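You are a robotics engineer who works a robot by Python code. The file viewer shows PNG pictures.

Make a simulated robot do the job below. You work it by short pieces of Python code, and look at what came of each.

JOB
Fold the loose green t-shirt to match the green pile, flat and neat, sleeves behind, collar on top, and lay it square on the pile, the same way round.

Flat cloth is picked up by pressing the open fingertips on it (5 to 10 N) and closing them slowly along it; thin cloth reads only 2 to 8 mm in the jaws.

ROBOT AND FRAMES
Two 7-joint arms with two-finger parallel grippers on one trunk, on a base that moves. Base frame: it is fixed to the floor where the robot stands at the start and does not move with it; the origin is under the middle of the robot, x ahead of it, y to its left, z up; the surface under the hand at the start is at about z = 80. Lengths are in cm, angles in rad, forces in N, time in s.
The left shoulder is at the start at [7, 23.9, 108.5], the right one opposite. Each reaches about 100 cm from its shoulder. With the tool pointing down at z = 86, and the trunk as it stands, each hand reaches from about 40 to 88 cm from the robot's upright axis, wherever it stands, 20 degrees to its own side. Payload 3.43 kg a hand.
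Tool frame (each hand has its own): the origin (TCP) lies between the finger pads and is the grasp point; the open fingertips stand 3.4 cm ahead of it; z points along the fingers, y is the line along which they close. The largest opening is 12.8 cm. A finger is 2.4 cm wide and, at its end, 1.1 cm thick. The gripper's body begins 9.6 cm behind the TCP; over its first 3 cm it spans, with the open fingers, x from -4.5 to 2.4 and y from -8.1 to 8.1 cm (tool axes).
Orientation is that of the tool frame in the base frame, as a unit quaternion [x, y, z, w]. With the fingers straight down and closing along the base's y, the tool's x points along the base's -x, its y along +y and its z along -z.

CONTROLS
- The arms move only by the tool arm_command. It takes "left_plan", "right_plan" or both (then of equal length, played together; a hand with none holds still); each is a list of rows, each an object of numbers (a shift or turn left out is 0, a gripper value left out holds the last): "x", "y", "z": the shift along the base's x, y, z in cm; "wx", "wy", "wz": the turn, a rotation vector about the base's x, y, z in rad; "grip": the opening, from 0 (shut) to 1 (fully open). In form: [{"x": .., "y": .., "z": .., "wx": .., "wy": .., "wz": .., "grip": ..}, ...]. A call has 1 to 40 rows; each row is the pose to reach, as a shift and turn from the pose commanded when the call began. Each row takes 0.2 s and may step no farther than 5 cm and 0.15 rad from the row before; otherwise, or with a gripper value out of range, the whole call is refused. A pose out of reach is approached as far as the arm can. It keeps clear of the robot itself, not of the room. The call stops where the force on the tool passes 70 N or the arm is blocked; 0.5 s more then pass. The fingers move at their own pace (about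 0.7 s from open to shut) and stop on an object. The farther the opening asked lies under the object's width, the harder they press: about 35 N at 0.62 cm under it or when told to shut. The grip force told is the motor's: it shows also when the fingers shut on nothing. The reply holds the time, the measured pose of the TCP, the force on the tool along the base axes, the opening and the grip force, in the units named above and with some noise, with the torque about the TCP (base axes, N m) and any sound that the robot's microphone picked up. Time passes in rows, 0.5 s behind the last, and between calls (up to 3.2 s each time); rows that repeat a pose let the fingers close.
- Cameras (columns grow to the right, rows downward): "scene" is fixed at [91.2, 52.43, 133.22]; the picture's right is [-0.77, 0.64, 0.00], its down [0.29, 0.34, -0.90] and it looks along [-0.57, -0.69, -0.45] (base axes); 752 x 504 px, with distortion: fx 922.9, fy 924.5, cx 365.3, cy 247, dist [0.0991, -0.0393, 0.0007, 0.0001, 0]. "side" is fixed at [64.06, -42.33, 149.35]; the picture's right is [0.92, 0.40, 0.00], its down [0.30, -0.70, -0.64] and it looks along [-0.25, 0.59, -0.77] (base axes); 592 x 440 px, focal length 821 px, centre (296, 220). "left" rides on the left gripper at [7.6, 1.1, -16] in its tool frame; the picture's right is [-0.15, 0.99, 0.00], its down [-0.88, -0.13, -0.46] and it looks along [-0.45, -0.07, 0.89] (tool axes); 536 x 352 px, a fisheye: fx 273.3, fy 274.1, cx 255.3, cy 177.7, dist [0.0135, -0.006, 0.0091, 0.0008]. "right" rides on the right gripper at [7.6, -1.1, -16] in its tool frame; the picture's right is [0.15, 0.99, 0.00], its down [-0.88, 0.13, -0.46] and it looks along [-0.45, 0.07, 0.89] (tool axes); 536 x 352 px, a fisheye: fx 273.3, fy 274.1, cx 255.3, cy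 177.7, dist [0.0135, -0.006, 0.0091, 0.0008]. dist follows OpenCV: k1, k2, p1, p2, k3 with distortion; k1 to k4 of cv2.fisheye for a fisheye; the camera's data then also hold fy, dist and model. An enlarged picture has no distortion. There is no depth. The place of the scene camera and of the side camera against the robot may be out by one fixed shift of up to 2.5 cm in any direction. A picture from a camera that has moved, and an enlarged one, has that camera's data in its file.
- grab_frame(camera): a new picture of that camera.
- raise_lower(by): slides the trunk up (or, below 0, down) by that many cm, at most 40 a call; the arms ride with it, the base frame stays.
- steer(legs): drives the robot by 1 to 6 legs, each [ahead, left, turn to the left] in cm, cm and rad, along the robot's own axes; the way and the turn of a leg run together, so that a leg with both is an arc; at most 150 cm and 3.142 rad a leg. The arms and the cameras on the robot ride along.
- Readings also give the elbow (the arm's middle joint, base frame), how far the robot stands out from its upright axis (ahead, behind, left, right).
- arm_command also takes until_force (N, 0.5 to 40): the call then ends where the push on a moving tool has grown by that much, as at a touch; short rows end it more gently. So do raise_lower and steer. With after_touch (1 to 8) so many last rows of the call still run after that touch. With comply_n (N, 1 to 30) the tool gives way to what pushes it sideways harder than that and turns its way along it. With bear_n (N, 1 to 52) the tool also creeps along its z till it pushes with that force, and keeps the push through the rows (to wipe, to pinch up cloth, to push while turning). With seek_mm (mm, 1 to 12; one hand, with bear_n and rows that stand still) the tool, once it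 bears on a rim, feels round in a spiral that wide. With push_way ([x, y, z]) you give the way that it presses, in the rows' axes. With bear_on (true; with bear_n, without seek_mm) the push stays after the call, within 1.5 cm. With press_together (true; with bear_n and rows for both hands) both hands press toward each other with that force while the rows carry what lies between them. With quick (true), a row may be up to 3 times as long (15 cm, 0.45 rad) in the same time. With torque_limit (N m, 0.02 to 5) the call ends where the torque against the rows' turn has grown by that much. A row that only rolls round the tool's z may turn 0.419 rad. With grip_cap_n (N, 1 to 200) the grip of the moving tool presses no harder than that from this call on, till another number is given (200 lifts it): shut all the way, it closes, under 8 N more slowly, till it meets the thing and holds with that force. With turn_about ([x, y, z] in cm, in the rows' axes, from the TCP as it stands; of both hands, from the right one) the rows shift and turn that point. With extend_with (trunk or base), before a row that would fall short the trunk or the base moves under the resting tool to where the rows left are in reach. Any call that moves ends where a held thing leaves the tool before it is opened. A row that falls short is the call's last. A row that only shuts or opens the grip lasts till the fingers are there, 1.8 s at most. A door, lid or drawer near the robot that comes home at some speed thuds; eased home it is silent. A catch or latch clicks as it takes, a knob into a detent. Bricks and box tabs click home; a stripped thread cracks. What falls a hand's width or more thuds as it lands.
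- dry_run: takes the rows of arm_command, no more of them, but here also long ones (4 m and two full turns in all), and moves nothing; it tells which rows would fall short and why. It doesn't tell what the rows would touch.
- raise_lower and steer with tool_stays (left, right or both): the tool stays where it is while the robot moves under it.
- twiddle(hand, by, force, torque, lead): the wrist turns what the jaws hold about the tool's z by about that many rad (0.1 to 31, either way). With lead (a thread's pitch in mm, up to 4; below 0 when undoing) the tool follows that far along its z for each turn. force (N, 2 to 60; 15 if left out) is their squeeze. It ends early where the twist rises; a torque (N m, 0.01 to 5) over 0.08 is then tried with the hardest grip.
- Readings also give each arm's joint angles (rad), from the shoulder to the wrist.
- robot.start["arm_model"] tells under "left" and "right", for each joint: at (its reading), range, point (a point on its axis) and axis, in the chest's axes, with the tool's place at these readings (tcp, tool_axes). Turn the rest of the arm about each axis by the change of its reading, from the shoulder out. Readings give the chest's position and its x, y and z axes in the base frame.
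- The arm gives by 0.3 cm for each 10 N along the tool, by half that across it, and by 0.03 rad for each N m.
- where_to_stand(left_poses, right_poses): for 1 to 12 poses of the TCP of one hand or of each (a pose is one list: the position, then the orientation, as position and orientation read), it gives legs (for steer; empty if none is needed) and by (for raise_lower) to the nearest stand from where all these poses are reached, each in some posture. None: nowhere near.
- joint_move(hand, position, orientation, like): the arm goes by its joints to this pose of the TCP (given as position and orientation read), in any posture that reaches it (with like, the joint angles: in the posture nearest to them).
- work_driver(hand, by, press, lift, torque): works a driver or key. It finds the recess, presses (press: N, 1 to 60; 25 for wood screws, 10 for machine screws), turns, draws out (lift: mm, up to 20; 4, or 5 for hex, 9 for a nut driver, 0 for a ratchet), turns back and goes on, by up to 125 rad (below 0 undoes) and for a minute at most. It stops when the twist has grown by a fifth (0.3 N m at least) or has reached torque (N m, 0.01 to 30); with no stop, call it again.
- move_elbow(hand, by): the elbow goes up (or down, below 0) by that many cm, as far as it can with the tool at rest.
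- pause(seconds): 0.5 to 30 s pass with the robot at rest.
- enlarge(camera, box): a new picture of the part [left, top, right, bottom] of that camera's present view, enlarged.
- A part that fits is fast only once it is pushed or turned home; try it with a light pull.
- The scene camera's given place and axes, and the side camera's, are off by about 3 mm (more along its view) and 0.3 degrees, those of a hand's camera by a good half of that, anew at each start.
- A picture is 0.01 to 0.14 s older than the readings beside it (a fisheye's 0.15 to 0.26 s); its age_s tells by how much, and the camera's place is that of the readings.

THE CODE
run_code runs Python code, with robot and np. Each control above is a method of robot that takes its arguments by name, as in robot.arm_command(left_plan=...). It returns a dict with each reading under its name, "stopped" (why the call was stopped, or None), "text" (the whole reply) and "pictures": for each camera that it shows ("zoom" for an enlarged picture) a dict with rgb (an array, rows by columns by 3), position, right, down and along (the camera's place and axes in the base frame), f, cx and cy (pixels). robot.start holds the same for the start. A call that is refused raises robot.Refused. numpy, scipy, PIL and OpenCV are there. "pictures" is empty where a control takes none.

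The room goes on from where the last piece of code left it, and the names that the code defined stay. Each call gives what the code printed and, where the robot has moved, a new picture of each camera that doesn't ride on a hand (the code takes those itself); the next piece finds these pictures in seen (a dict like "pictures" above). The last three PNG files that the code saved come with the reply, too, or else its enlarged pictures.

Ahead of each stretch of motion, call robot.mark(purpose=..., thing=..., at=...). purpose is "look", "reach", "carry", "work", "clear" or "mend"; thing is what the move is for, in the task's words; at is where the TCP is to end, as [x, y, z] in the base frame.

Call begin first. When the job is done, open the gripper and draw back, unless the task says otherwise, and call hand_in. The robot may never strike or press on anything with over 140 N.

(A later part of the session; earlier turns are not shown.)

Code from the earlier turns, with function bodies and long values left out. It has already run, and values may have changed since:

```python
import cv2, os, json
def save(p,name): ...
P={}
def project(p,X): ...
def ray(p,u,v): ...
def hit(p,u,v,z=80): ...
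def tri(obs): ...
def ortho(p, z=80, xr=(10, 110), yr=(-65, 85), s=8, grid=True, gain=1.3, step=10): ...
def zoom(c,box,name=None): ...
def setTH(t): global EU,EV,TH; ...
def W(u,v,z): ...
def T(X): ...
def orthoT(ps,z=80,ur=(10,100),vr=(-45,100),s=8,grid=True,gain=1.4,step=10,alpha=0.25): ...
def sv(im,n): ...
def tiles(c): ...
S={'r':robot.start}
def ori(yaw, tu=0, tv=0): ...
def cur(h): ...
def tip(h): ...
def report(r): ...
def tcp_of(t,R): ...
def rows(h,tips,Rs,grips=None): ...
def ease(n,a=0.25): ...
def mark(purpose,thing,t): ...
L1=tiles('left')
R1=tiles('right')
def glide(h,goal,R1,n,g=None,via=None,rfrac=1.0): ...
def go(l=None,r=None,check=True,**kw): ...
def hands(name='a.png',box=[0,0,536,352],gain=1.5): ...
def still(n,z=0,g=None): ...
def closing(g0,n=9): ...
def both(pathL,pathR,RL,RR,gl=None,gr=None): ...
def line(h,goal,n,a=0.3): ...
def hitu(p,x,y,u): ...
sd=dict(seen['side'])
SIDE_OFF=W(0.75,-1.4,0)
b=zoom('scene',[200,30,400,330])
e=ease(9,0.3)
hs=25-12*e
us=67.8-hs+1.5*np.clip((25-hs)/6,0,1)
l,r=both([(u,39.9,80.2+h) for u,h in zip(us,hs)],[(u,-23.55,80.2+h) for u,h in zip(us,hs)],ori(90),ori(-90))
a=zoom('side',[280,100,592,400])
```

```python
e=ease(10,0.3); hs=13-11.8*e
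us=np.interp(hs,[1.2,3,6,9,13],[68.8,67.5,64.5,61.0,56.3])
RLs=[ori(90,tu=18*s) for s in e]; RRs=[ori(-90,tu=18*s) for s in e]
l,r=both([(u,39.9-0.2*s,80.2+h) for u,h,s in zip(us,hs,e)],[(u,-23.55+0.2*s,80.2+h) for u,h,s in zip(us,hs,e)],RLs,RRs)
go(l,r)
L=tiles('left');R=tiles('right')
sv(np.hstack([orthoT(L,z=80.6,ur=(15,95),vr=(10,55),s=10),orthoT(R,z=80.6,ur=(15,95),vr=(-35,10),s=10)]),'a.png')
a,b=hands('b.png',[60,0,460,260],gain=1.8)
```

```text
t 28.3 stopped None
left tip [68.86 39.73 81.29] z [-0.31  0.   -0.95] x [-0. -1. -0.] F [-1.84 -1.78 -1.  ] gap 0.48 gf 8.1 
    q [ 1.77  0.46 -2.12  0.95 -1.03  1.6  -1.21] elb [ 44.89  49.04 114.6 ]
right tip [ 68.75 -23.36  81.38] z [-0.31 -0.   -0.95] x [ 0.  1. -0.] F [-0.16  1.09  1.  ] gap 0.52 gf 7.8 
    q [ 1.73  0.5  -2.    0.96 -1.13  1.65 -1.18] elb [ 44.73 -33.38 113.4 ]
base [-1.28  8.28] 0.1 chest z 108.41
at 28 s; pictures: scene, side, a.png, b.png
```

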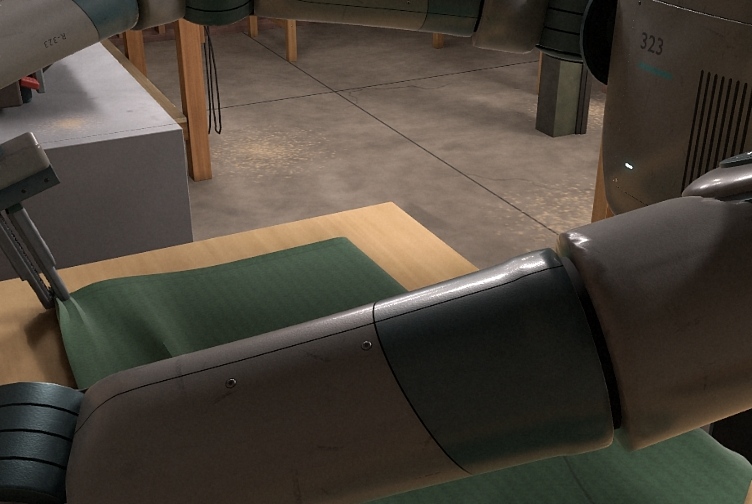

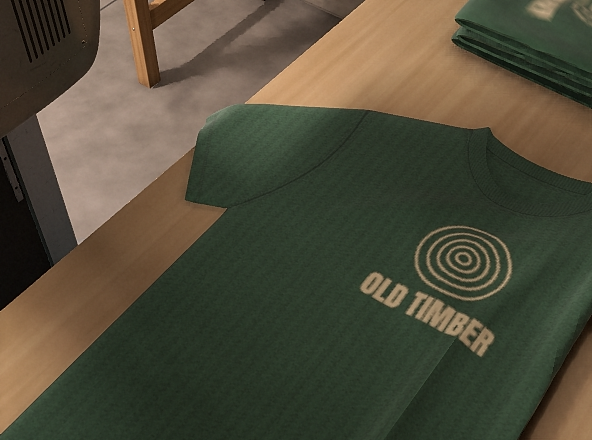

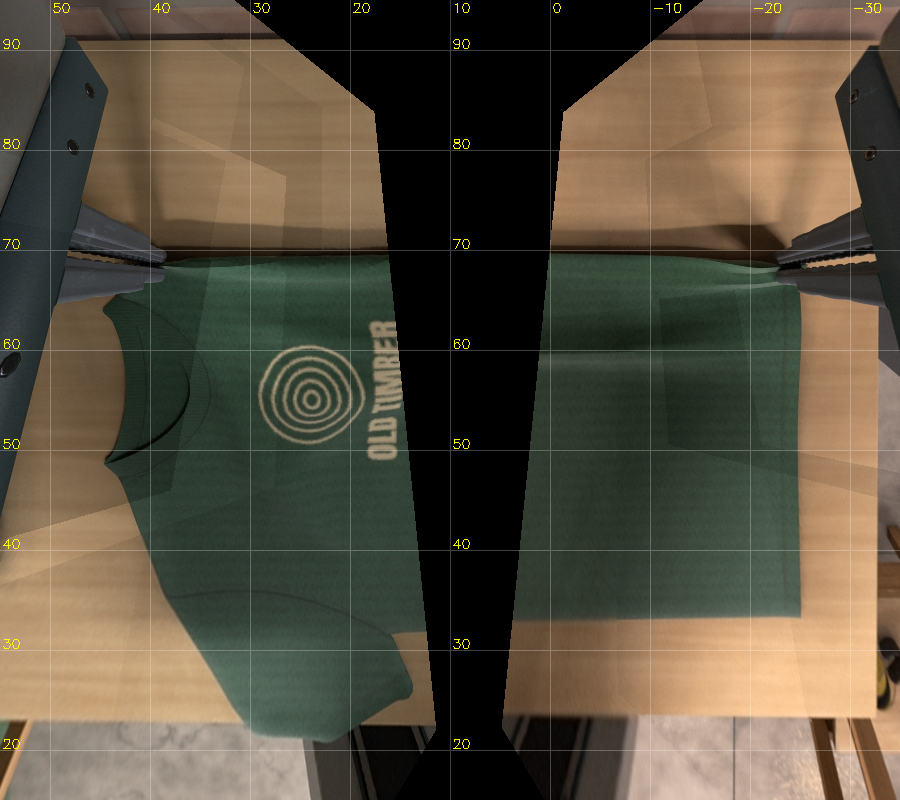

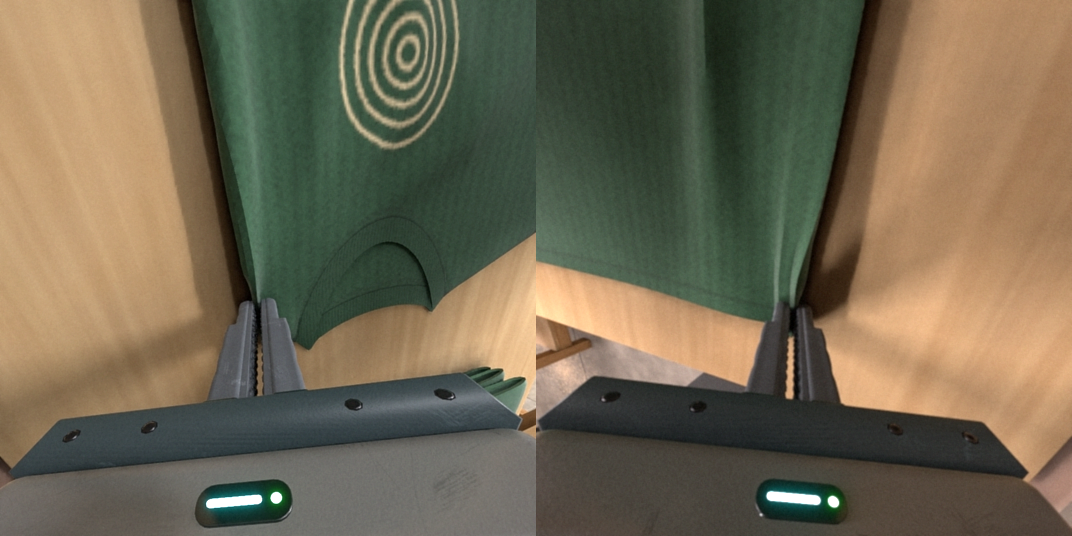

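```python
def br(p,g=2.0): return np.clip(p['rgb'].astype(float)*g,0,255).astype(np.uint8)
a=zoom('side',[330,200,592,440]); sv(br(a,2.2),'a.png')
b=zoom('scene',[20,230,320,400]); sv(br(b,2.2),'b.png')
c=zoom('left',[200,0,380,110]); d=zoom('right',[130,0,310,110]); sv(np.hstack([br(c),br(d)]),'c.png')
```

```text
at 28 s; pictures: a.png, b.png, c.png
```

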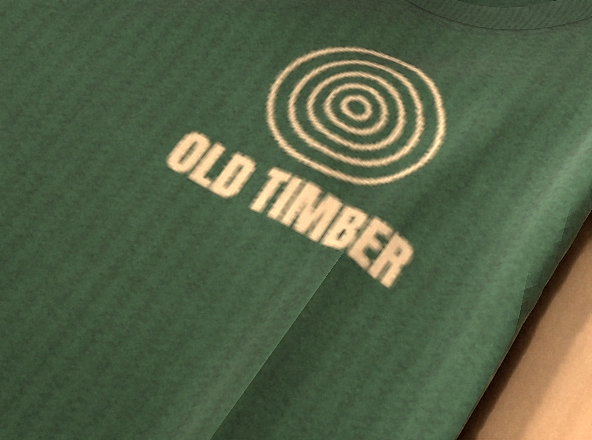

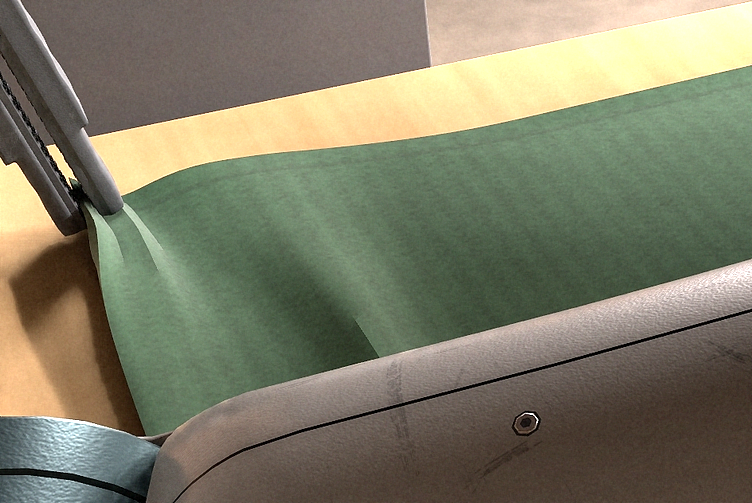

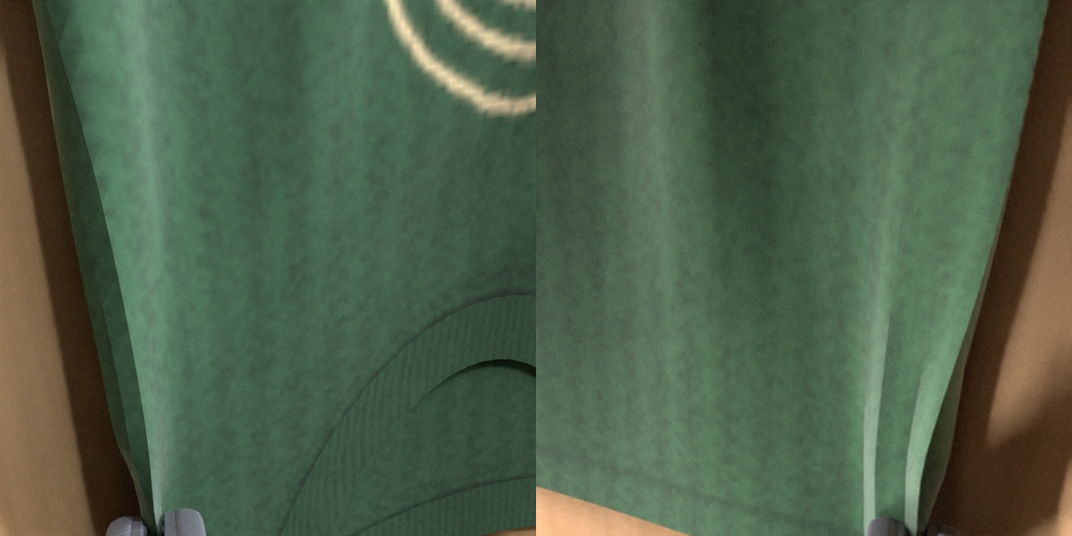

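```python
from scipy.optimize import least_squares
from scipy import ndimage as ndi
def gray(im): return im.astype(np.float32)[...,:2].mean(-1)
# calibrate the side camera's shift on the flat logo (start picture) against the hand cameras
def shifted(p,off):
    q=dict(p); q['position']=p['position']+W(*off); return q
A=gray(orthoT(L1,z=80.3,ur=(40,66),vr=(12,34),s=20,grid=False)); A2=gray(orthoT(R1,z=80.3,ur=(40,66),vr=(12,34),s=20,grid=False))
def center(G):
    m=G>(np.percentile(G,99)+np.median(G))/2
    m[:,int((34-19.7)*20):]=False
    rr,cc=np.nonzero(m); return np.array([66-(rr.min()+rr.max())/40,34-(cc.min()+cc.max())/40,(rr.max()-rr.min())/20,(cc.max()-cc.min())/20])
print(center(A),center(A2))
for dz in (-2,0,2):
    B=gray(orthoT(shifted(P['side'],(0.75,-1.4-dz*0.75,dz)),z=80.3,ur=(40,66),vr=(12,34),s=20,grid=False)); print(dz,center(B))
```

```text
[52.83 25.05  9.95 10.  ] [57.27 24.85 17.45 10.2 ]
-2 [53.4  24.57  9.7   9.65]
0 [52.83 24.65  9.95  9.8 ]
2 [52.23 24.73 10.25  9.95]
at 28 s; pictures: none, as the robot has not moved
```

```python
SOFF=(1.07,-1.4,0.5)
def sweep(pa,pb,ur,vr,zs,s=12,sig=10):
    best=None; sc=[]
    for z in zs:
        A=orthoT(pa,z=z,ur=ur,vr=vr,s=s,grid=False,gain=1); B=orthoT(pb,z=z,ur=ur,vr=vr,s=s,grid=False,gain=1)
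        m=(A.sum(-1)>0)&(B.sum(-1)>0)
        f=lambda G:(lambda g:ndi.gaussian_filter(g,1.2)-ndi.gaussian_filter(g,5))(np.log(gray(G)+5))
        a,b=f(A),f(B); g=lambda x:ndi.gaussian_filter(x,sig)
        n=g(a*b)/np.sqrt(g(a*a)*g(b*b)+1e-12); n[~ndi.binary_erosion(m,iterations=6)]=-1
        sc.append(n)
    sc=np.array(sc); return np.array(zs)[sc.argmax(0)],sc.max(0)
def hshow(H,C,ur,vr,s,lo,hi,thr=0.35):
    im=cv2.applyColorMap(np.clip((H-lo)/(hi-lo)*255,0,255).astype(np.uint8),cv2.COLORMAP_JET)[...,::-1].copy(); im[C<thr]=0
    for x in range(int(np.ceil(ur[0]/5))*5,int(ur[1])+1,5): cv2.putText(im,str(x),(2,int((ur[1]-x)*s)+4),0,0.45,(255,255,255),1)
    for y in range(int(np.ceil(vr[0]/5))*5,int(vr[1])+1,5): cv2.putText(im,str(y),(int((vr[1]-y)*s)-6,12),0,0.45,(255,255,255),1)
    return im
s1=[shifted(zoom('side',b),SOFF) for b in ([250,100,592,440],[380,180,592,340],[330,280,560,440])]
l1=[zoom('left',b) for b in ([200,0,500,200],[260,0,420,60],[260,0,420,150])]
ur=(40,72);vr=(8,44)
H,C=sweep(s1,l1,ur,vr,np.arange(79.4,84,0.1))
sv(np.hstack([hshow(H,C,ur,vr,12,80,83),orthoT(l1,z=81,ur=ur,vr=vr,s=12,step=5),orthoT(s1,z=81,ur=ur,vr=vr,s=12,step=5)]),'a.png')
for v in (34,30,26,22,19,17):
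    c=int((vr[1]-v)*12); print(v,[ (u,round(H[int((ur[1]-u)*12),c],1)) for u in range(46,69,2) if C[int((ur[1]-u)*12),c]>0.35])
```

```text
34 [(46, np.float64(83.4)), (48, np.float64(81.6)), (50, np.float64(80.4)), (52, np.float64(80.6)), (54, np.float64(80.8)), (56, np.float64(81.1)), (58, np.float64(81.3)), (60, np.float64(81.4)), (62, np.float64(81.4))]
30 [(46, np.float64(82.6)), (48, np.float64(82.8)), (50, np.float64(81.0)), (52, np.float64(81.4)), (54, np.float64(81.5)), (56, np.float64(81.5)), (58, np.float64(81.7)), (60, np.float64(81.6)), (62, np.float64(81.6)), (64, np.float64(81.7))]
26 [(46, np.float64(81.1)), (48, np.float64(82.2)), (50, np.float64(80.8)), (52, np.float64(80.9)), (56, np.float64(81.8)), (58, np.float64(82.5)), (60, np.float64(81.4)), (62, np.float64(81.4)), (64, np.float64(81.4)), (66, np.float64(81.4))]
22 [(56, np.float64(80.6))]
19 []
17 []
at 28 s; pictures: a.png
```

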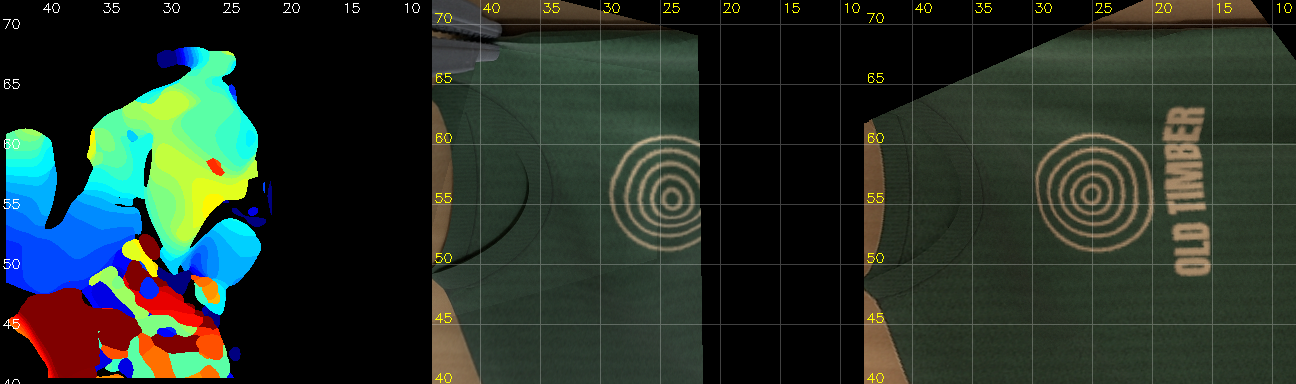

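```python
mark('clear','loose green t-shirt, far fold',(71.5,39.7,87))
def release(h,yaw,tu,sgn,gs=(1.6,2.8,2.8,2.8,2.8,2.8,2.8)):
    t0=tip(h)
    d=[(0.3,0.1),(0.8,0.4),(1.1,0.6),(1.6,1.2),(2.2,2.6),(2.6,4.4),(2.7,5.7)]
    return rows(h,[t0+np.array([sgn*a,0,b]) for a,b in d],[ori(yaw,tu=tu)]*len(d),list(gs))
go(release('left',90,18,1),release('right',-90,18,1))
L=tiles('left');R=tiles('right')
sv(np.hstack([orthoT(L,z=80.8,ur=(15,85),vr=(8,55),s=10),orthoT(R,z=80.8,ur=(15,85),vr=(-35,8),s=10)]),'a.png')
```

```text
t 31.0 stopped None
left tip [71.6  39.75 87.07] z [-0.31 -0.   -0.95] x [-0. -1.  0.] F [-1.73 -0.52 -1.  ] gap 2.8 gf 0.0 
    q [ 1.79  0.37 -2.09  0.7  -1.02  1.75 -1.32] elb [ 46.12  45.22 115.7 ]
right tip [ 71.43 -23.45  87.04] z [-0.32  0.   -0.95] x [0. 1. 0.] F [-0.65  0.56  0.6 ] gap 2.8 gf 0.0 
    q [ 1.76  0.4  -1.98  0.72 -1.12  1.79 -1.29] elb [ 46.07 -29.56 114.8 ]
base [-1.27  8.28] 0.1 chest z 108.41
at 31 s; pictures: scene, side, a.png
```

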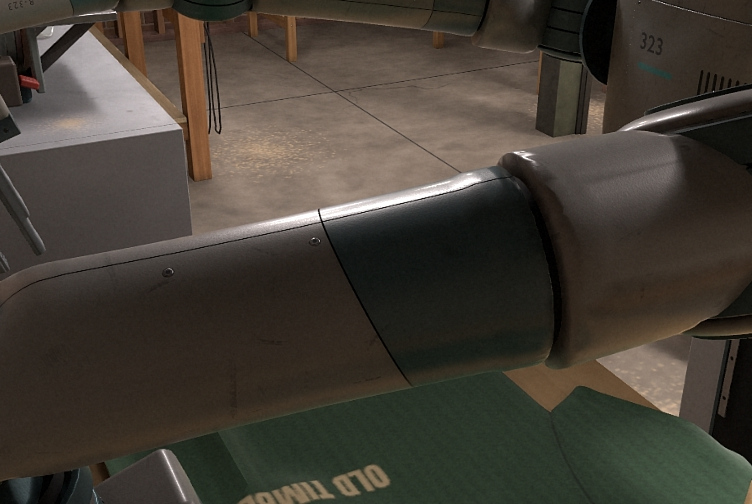

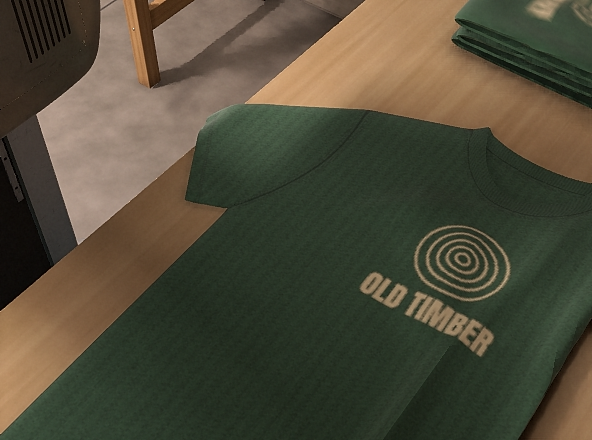

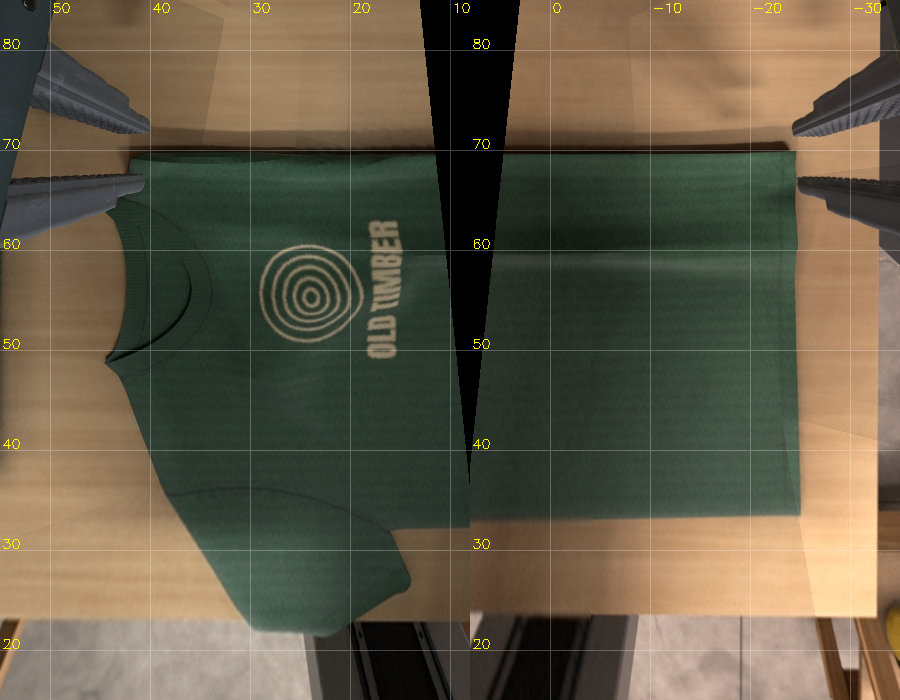

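```python
mark('reach','loose green t-shirt, near fold line',(41.9,38.7,80.2))
l=glide('left',(41.9,38.7,82.2),ori(90),12,g=4.6,via=(45,38.7,91))
r=glide('right',(42.2,-23.3,82.2),ori(-90),12,g=4.6,via=(45,-23.3,91))
go(l,r)
L=tiles('left');R=tiles('right')
sv(np.hstack([orthoT(L,z=80.4,ur=(15,75),vr=(14,50),s=14,step=5),orthoT(R,z=80.4,ur=(15,75),vr=(-33,3),s=14,step=5)]),'a.png')
sv(orthoT(shifted(seen['side'],SOFF),z=80.5,ur=(15,75),vr=(-20,55),s=12,step=5),'b.png')
```

```text
t 34.8 stopped None
left tip [41.84 38.7  82.13] z [-0. -0. -1.] x [-0. -1.  0.] F [ 0.39 -0.32  0.5 ] gap 4.6 gf 0.1 
    q [ 2.08  1.04 -2.18  2.36 -1.5   1.29 -0.35] elb [ 27.37  68.07 118.4 ]
right tip [ 42.28 -23.21  82.21] z [ 0.01  0.   -1.  ] x [-0.01  1.    0.  ] F [-1.21  0.33  0.5 ] gap 4.6 gf 0.1 
    q [ 2.03  1.1  -2.1   2.35 -1.51  1.34 -0.39] elb [ 26.38 -52.49 116.7 ]
base [-1.27  8.27] 0.1 chest z 108.43
at 35 s; pictures: scene, side, a.png, b.png
```

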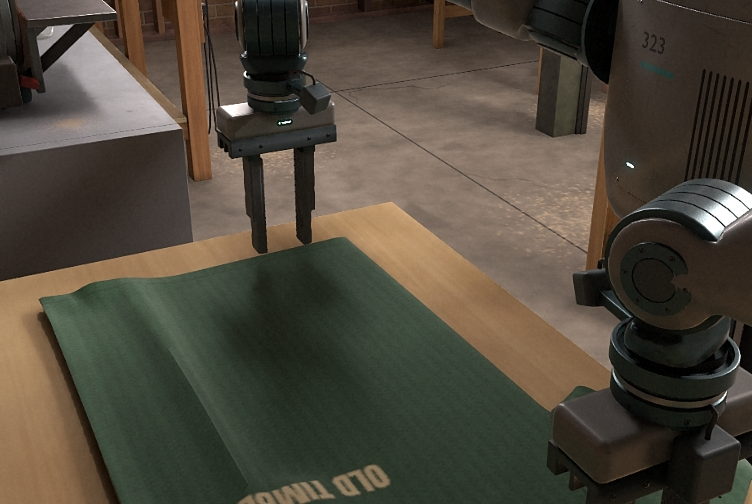

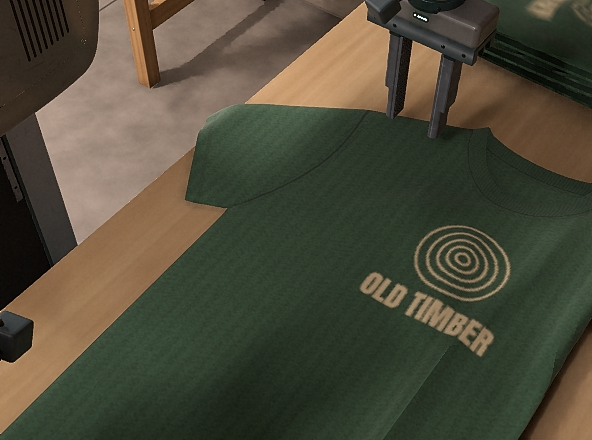

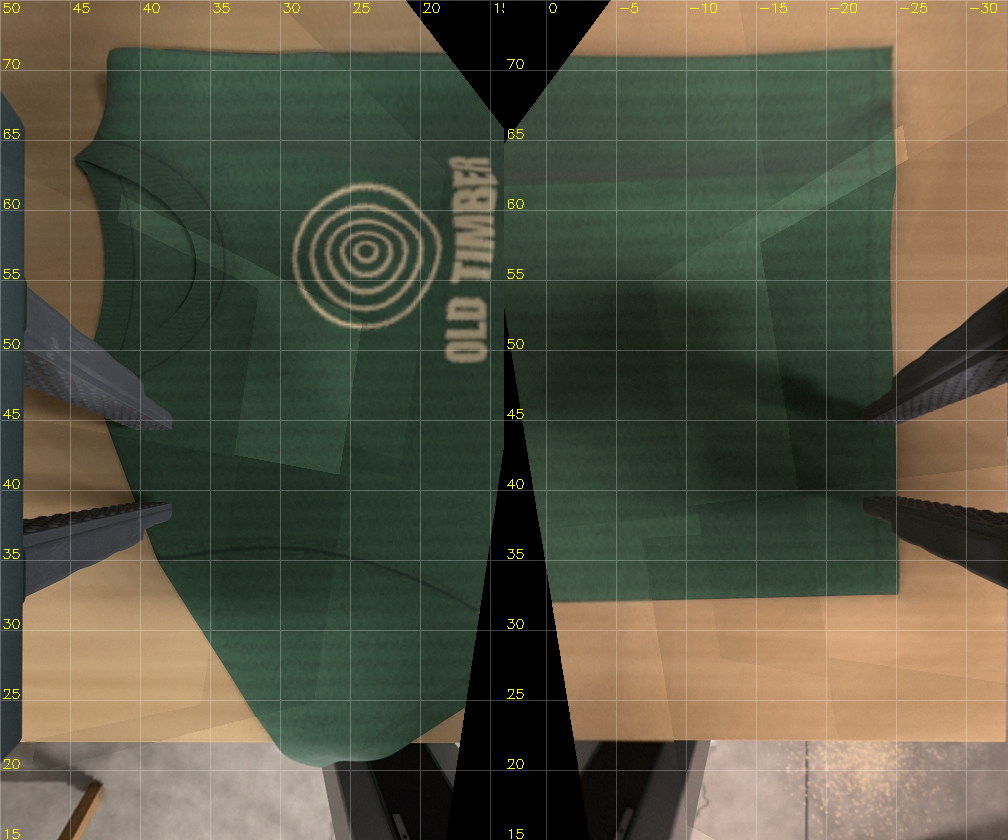

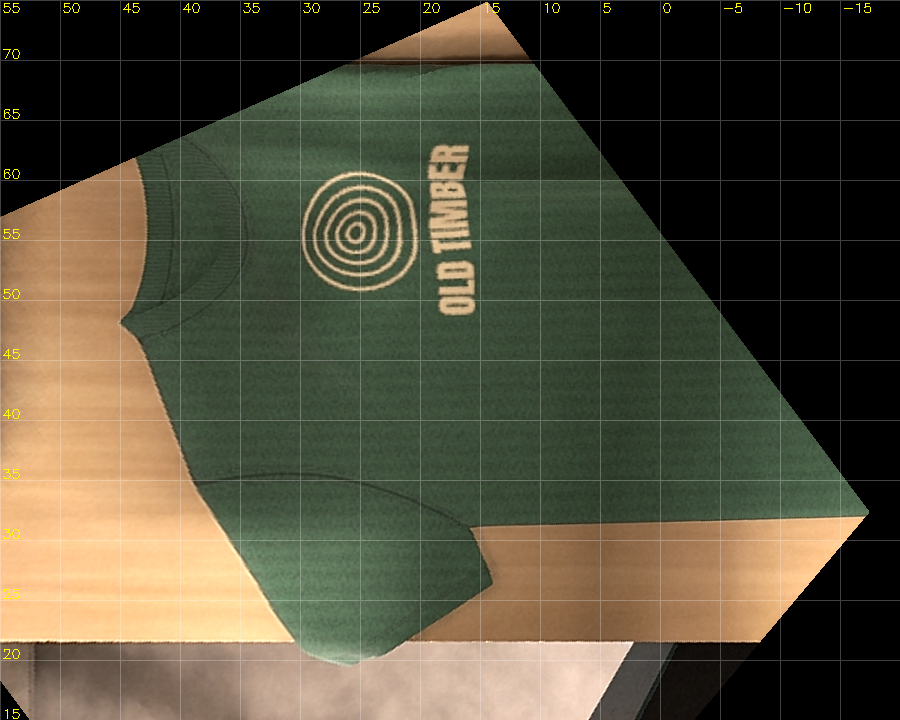

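```python
def down(h,u,v,z,R,n=6):
    t0=tip(h); g=np.array([u,v,z])
    return rows(h,[t0+(g-t0)*np.array([1,1,0.5])*0.6,np.array([u,v,(t0[2]+2*z)/3])]+[g]*n,[R]*(n+2))
go(down('left',41.6,38.7,80.8,ori(90)),down('right',42.9,-23.3,80.8,ori(-90)),check=False,bear_n=7)
f=[S['r'][h+'_wrist_force'][2] for h in ('left','right')]
if min(f)>4:
    def pinch(g0,dirv,n=12):
        out=[]
        for g in np.linspace(g0,0.5,n+1)[1:]:
            d=dirv*(g0-g)/2; out.append(dict(x=float(d[0]),y=float(d[1]),grip=float(g/12.8)))
        out[-1]['grip']=0
        return out+[dict(out[-1])]*3
    pl=pinch(4.6,EU)
    go(pl,pl,check=False,bear_n=7)
    a,b=hands('a.png',[130,0,400,250],gain=1.8)
```

```text
t 36.6 stopped None
left tip [41.59 38.68 80.23] z [ 0. -0. -1.] x [ 0. -1.  0.] F [ 0.17 -0.27  7.3 ] gap 4.6 gf 0.0 
    q [ 2.03  1.04 -2.19  2.36 -1.56  1.26 -0.33] elb [ 27.78  68.07 117.4 ]
right tip [ 42.89 -23.27  80.29] z [ 0. -0. -1.] x [ 0.  1. -0.] F [ 0.26 -0.66  8.  ] gap 4.6 gf 0.0 
    q [ 1.98  1.09 -2.11  2.32 -1.55  1.32 -0.38] elb [ 27.33 -52.15 115.9 ]
base [-1.27  8.28] 0.1 chest z 108.44
t 40.1 stopped None
left tip [43.59 38.61 80.24] z [-0.   -0.01 -1.  ] x [ 0.   -1.    0.01] F [-2.14 -0.1   7.4 ] gap 0.4 gf 35.0 
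    q [ 2.02  1.02 -2.17  2.3  -1.54  1.26 -0.37] elb [ 28.63  67.55 117.4 ]
right tip [ 44.89 -23.25  80.3 ] z [-0.01 -0.   -1.  ] x [ 0.01  1.   -0.  ] F [-2.45  0.34  6.7 ] gap 0.36 gf 31.9 
    q [ 1.96  1.06 -2.1   2.25 -1.53  1.31 -0.42] elb [ 28.41 -51.49 116.  ]
base [-1.28  8.28] 0.1 chest z 108.43
at 40 s; pictures: scene, side, a.png
```

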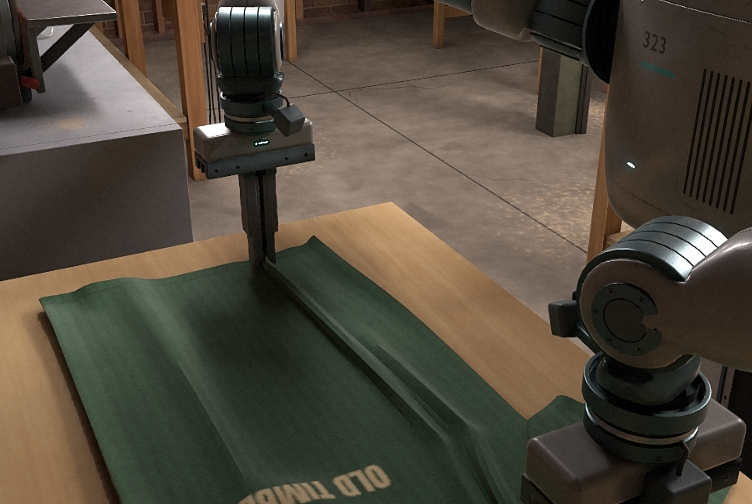

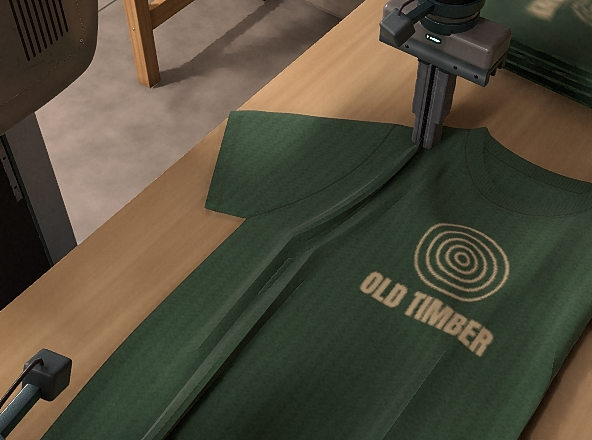

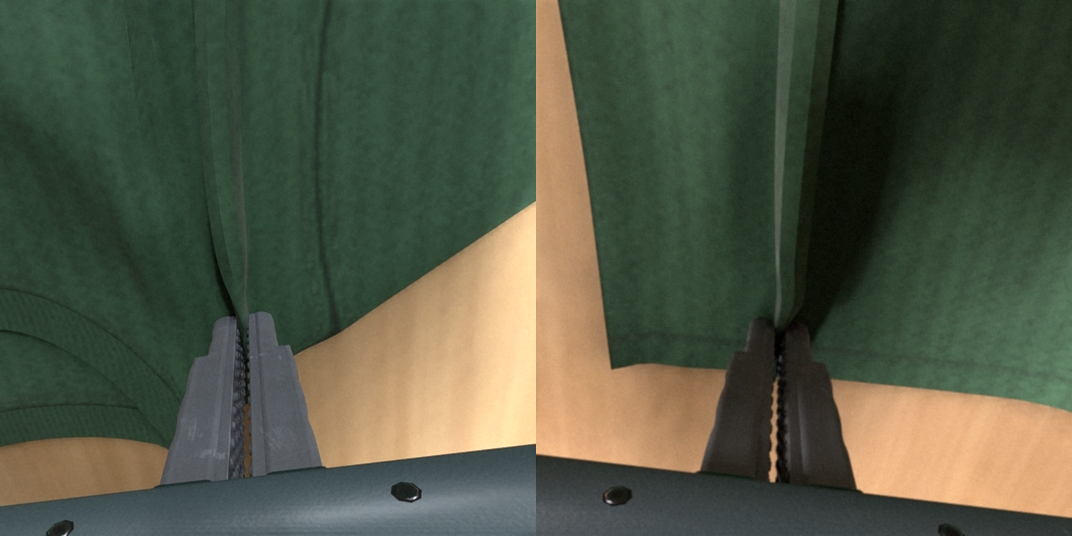

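```python
mark('work','loose green t-shirt, fold the near side under',(43.5,39,81.4))
e=ease(14,0.2); H=24.8
tL=tip('left');tR=tip('right')
pL=[(tL[0]+max(0,H*s-1.0)*(66.8-tL[0])/(H-1),tL[1]+0.5*min(1,3*s),80.2+H*s) for s in e]
pR=[(tR[0]+max(0,H*s-1.0)*(67.6-tR[0])/(H-1),tR[1]-0.5*min(1,3*s),80.25+H*s) for s in e]
l,r=both(pL,pR,ori(90),ori(-90))
go(l,r)
a,b=hands('a.png',[60,0,460,260],gain=1.8)
```

```text
t 43.9 stopped None
left tip [ 66.88  39.16 104.75] z [ 0.    0.01 -1.  ] x [ 0.   -1.   -0.01] F [ 0.2 -1.7 -0.8] gap 0.36 gf 34.6 
    q [ 2.15  0.63 -1.97  1.29 -1.13  1.66 -0.98] elb [ 36.85  55.13 127.5 ]
right tip [ 67.67 -23.8  104.84] z [ 0.  0. -1.] x [-0.  1.  0.] F [-0.52  1.31 -1.2 ] gap 0.36 gf 32.0 
    q [ 2.12  0.65 -1.92  1.25 -1.16  1.7  -1.01] elb [ 37.23 -38.99 126.3 ]
base [-1.27  8.27] 0.1 chest z 108.47
at 44 s; pictures: scene, side, a.png
```

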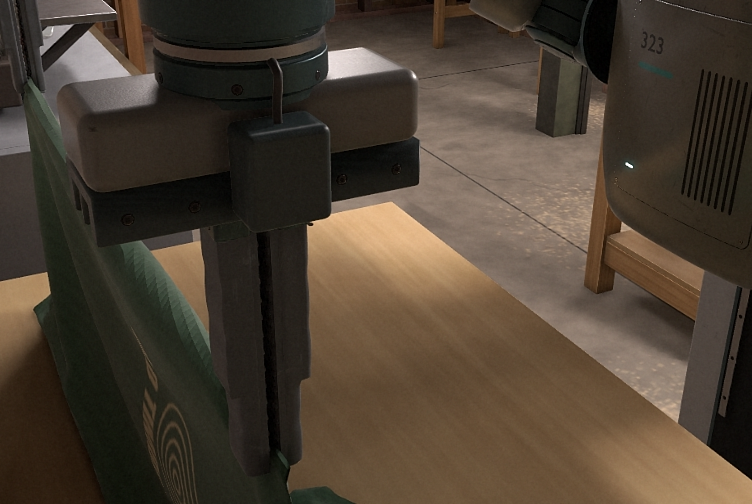

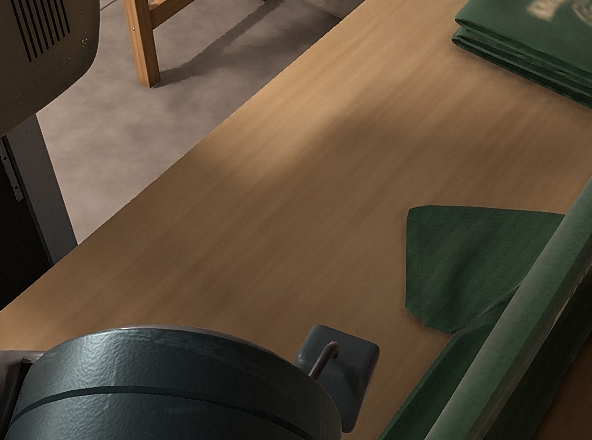

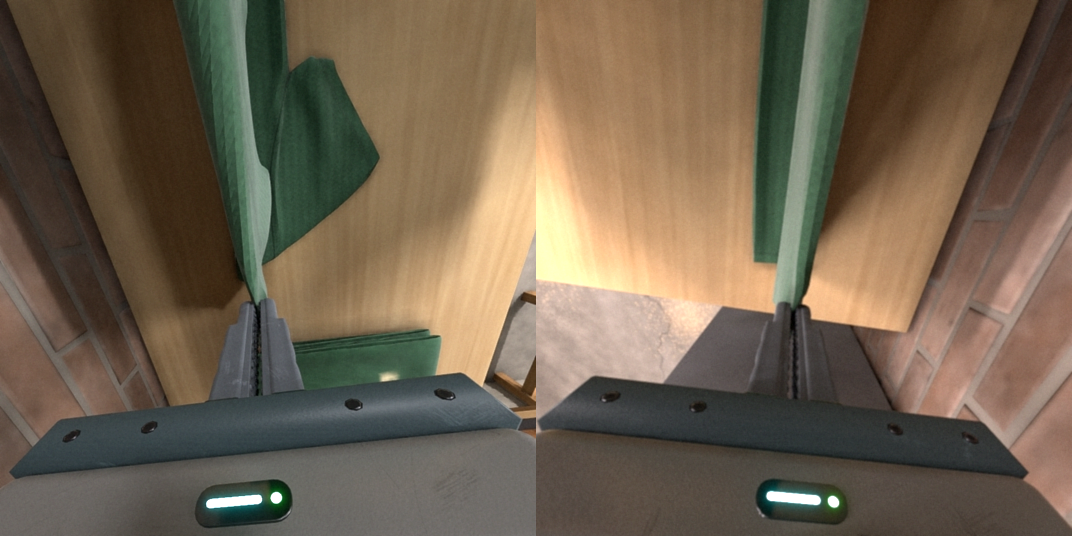

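```python
L=tiles('left');R=tiles('right')
sv(np.hstack([orthoT(L,z=80.5,ur=(40,80),vr=(0,48),s=14,step=5,gain=2),orthoT(R,z=80.5,ur=(40,80),vr=(-30,10),s=14,step=5,gain=2)]),'a.png')
a=zoom('side',[380,170,592,400]); sv(br(a,2.4),'b.png')
c=zoom('left',[190,10,340,160]); sv(br(c,2.4),'c.png')
```

```text
at 45 s; pictures: a.png, b.png, c.png
```

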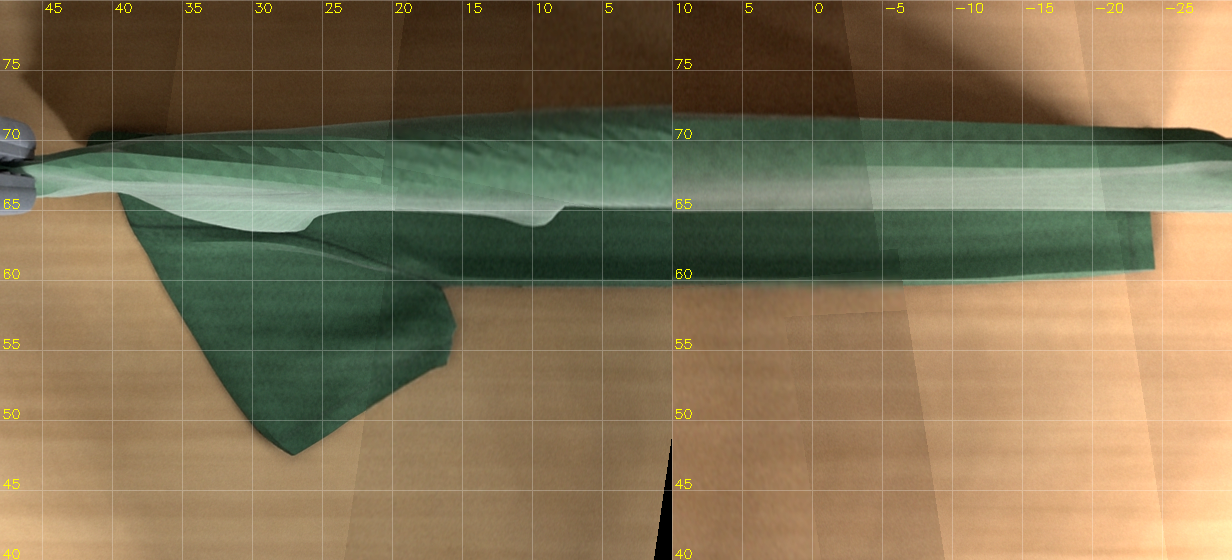

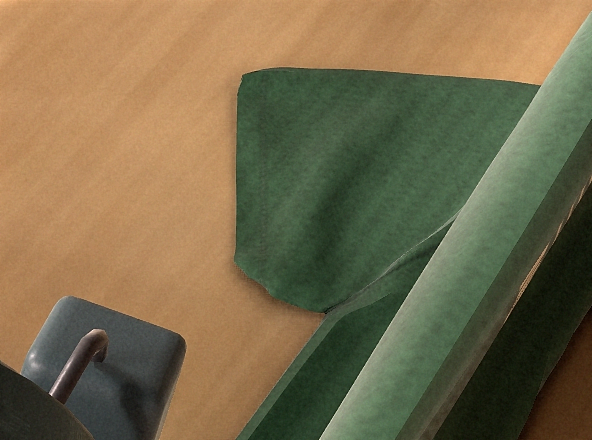

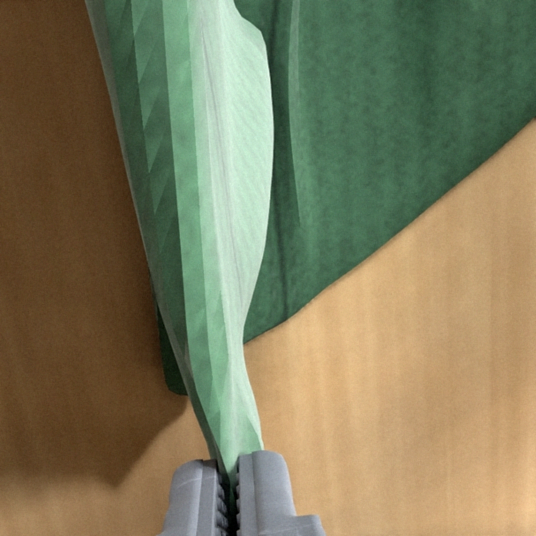

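```python
e=ease(18,0.18); hs=24.55-23.25*e
def upath(u0,u1): return np.interp(hs,[1.3,3,6,9,18,24.55],[u1,u1+1.4,u1+4.3,u1+7.5,u1+16.3,u0])
uL=upath(66.88,42.9); uR=upath(67.67,43.1)
k=np.clip((13-hs)/11.7,0,1)
l,r=both([(u,39.15-0.2*s,80.2+h) for u,h,s in zip(uL,hs,k)],[(u,-23.8+0.2*s,80.25+h) for u,h,s in zip(uR,hs,k)],[ori(90,tu=-13*s) for s in k],[ori(-90,tu=-13*s) for s in k])
go(l,r)
L=tiles('left');R=tiles('right')
sv(np.hstack([orthoT(L,z=81.2,ur=(30,80),vr=(14,50),s=14,step=5),orthoT(R,z=81.2,ur=(30,80),vr=(-33,3),s=14,step=5)]),'a.png')
sv(orthoT(shifted(seen['side'],SOFF),z=81.2,ur=(30,80),vr=(-20,55),s=14,step=5),'b.png')
```

```text
t 49.0 stopped None
left tip [42.91 38.93 81.56] z [ 0.22 -0.   -0.98] x [-0. -1.  0.] F [ 1.23 -0.42  0.5 ] gap 0.36 gf 34.4 
    q [ 2.05  1.12 -2.17  2.5  -1.8   1.26 -0.19] elb [ 25.34  69.64 116.7 ]
right tip [ 43.09 -23.6   81.57] z [ 0.22 -0.   -0.97] x [-0.  1. -0.] F [0.19 0.05 0.4 ] gap 0.36 gf 32.0 
    q [ 2.01  1.18 -2.11  2.49 -1.8   1.3  -0.25] elb [ 23.89 -54.12 115.  ]
base [-1.27  8.27] 0.1 chest z 108.44
at 49 s; pictures: scene, side, a.png, b.png
```

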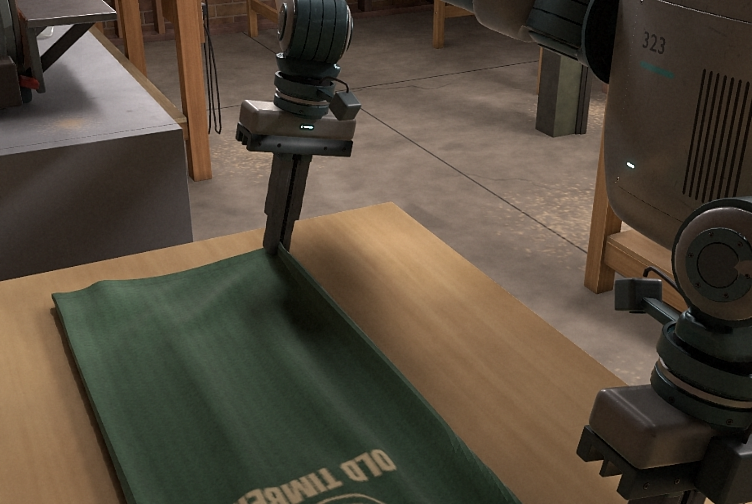

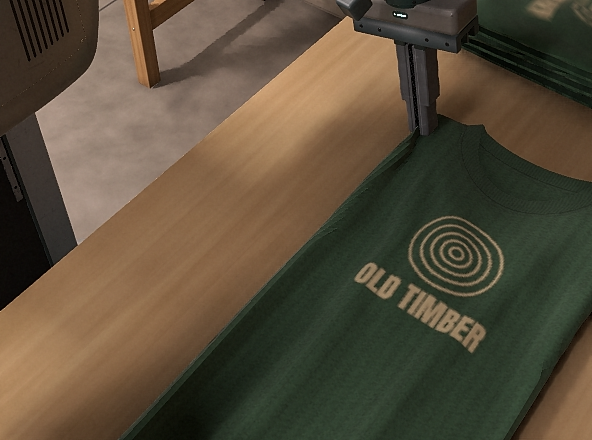

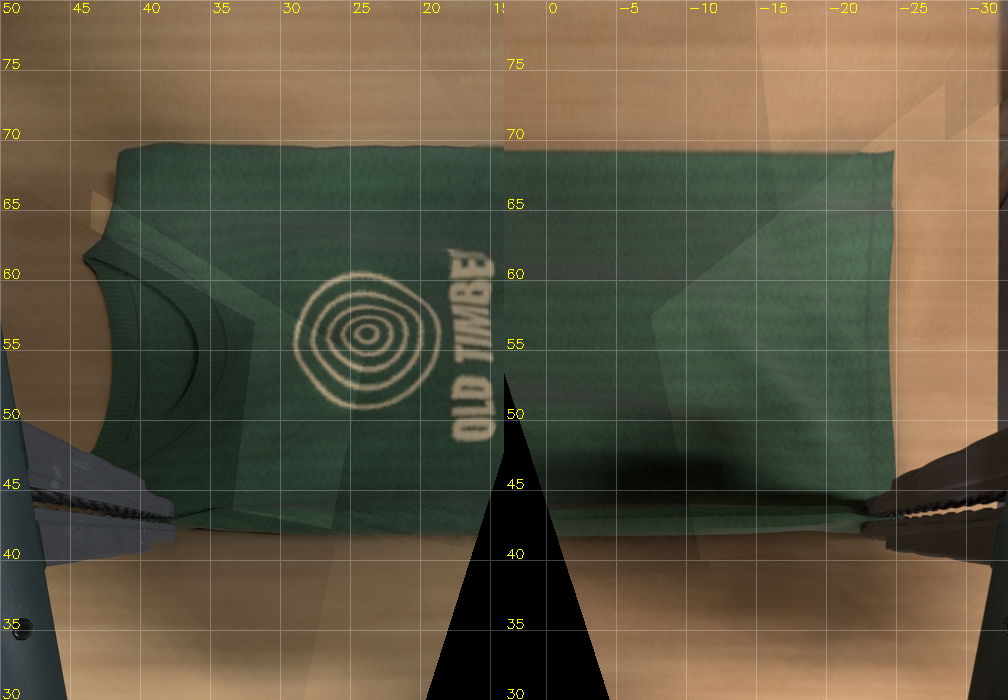

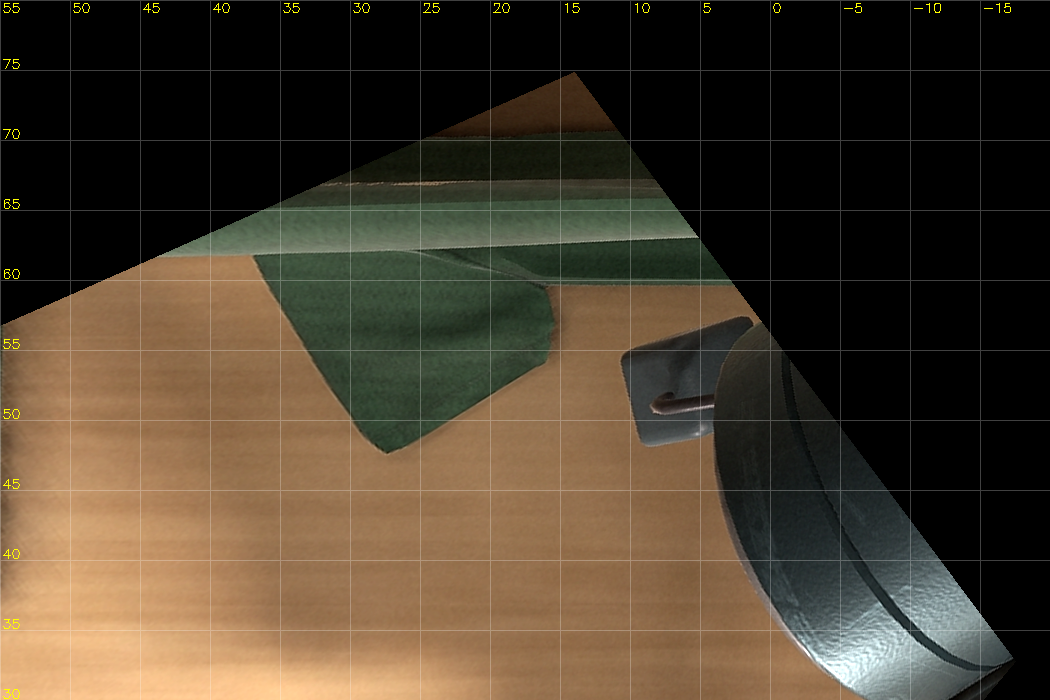

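```python
mark('clear','loose green t-shirt, near fold',(40.4,39,88))
def release2(h,yaw,tu0,tu1,sgn,gs=(1.6,2.8,2.8,2.8,2.8,2.8,2.8)):
    t0=tip(h)
    d=[(0.3,0.1),(0.8,0.4),(1.1,0.6),(1.6,1.2),(2.2,2.8),(2.5,4.8),(2.5,6.4)]
    return rows(h,[t0+np.array([sgn*a,0,b]) for a,b in d],[ori(yaw,tu=tu0+(tu1-tu0)*a/2.5) for a,b in d],list(gs))
go(release2('left',90,-13,-5,-1),release2('right',-90,-13,-5,-1))
L=tiles('left');R=tiles('right')
def fixed(c): return robot.grab_frame(camera=c)['pictures'][c]
sd=shifted(fixed('side'),SOFF)
sv(np.hstack([orthoT(L,z=81.2,ur=(30,80),vr=(10,50),s=14,step=5),orthoT(R,z=81.2,ur=(30,80),vr=(-33,7),s=14,step=5)]),'a.png')
sv(orthoT(sd,z=81.2,ur=(30,80),vr=(-20,55),s=14,step=5),'b.png')
```

```text
t 51.2 stopped None
left tip [40.41 38.93 87.9 ] z [ 0.1  0.  -1. ] x [-0. -1. -0.] F [ 0.44  0.72 -0.2 ] gap 2.8 gf 0.1 
    q [ 2.22  1.11 -2.11  2.46 -1.45  1.37 -0.3 ] elb [ 23.96  69.41 120.1 ]
right tip [ 40.6  -23.61  87.94] z [ 0.09  0.   -1.  ] x [-0.  1.  0.] F [ 0.37  0.19 -0.6 ] gap 2.84 gf 0.1 
    q [ 2.15  1.17 -2.01  2.44 -1.45  1.44 -0.35] elb [ 23.02 -53.92 117.7 ]
base [-1.27  8.27] 0.1 chest z 108.4
at 51 s; pictures: scene, side, a.png, b.png
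```

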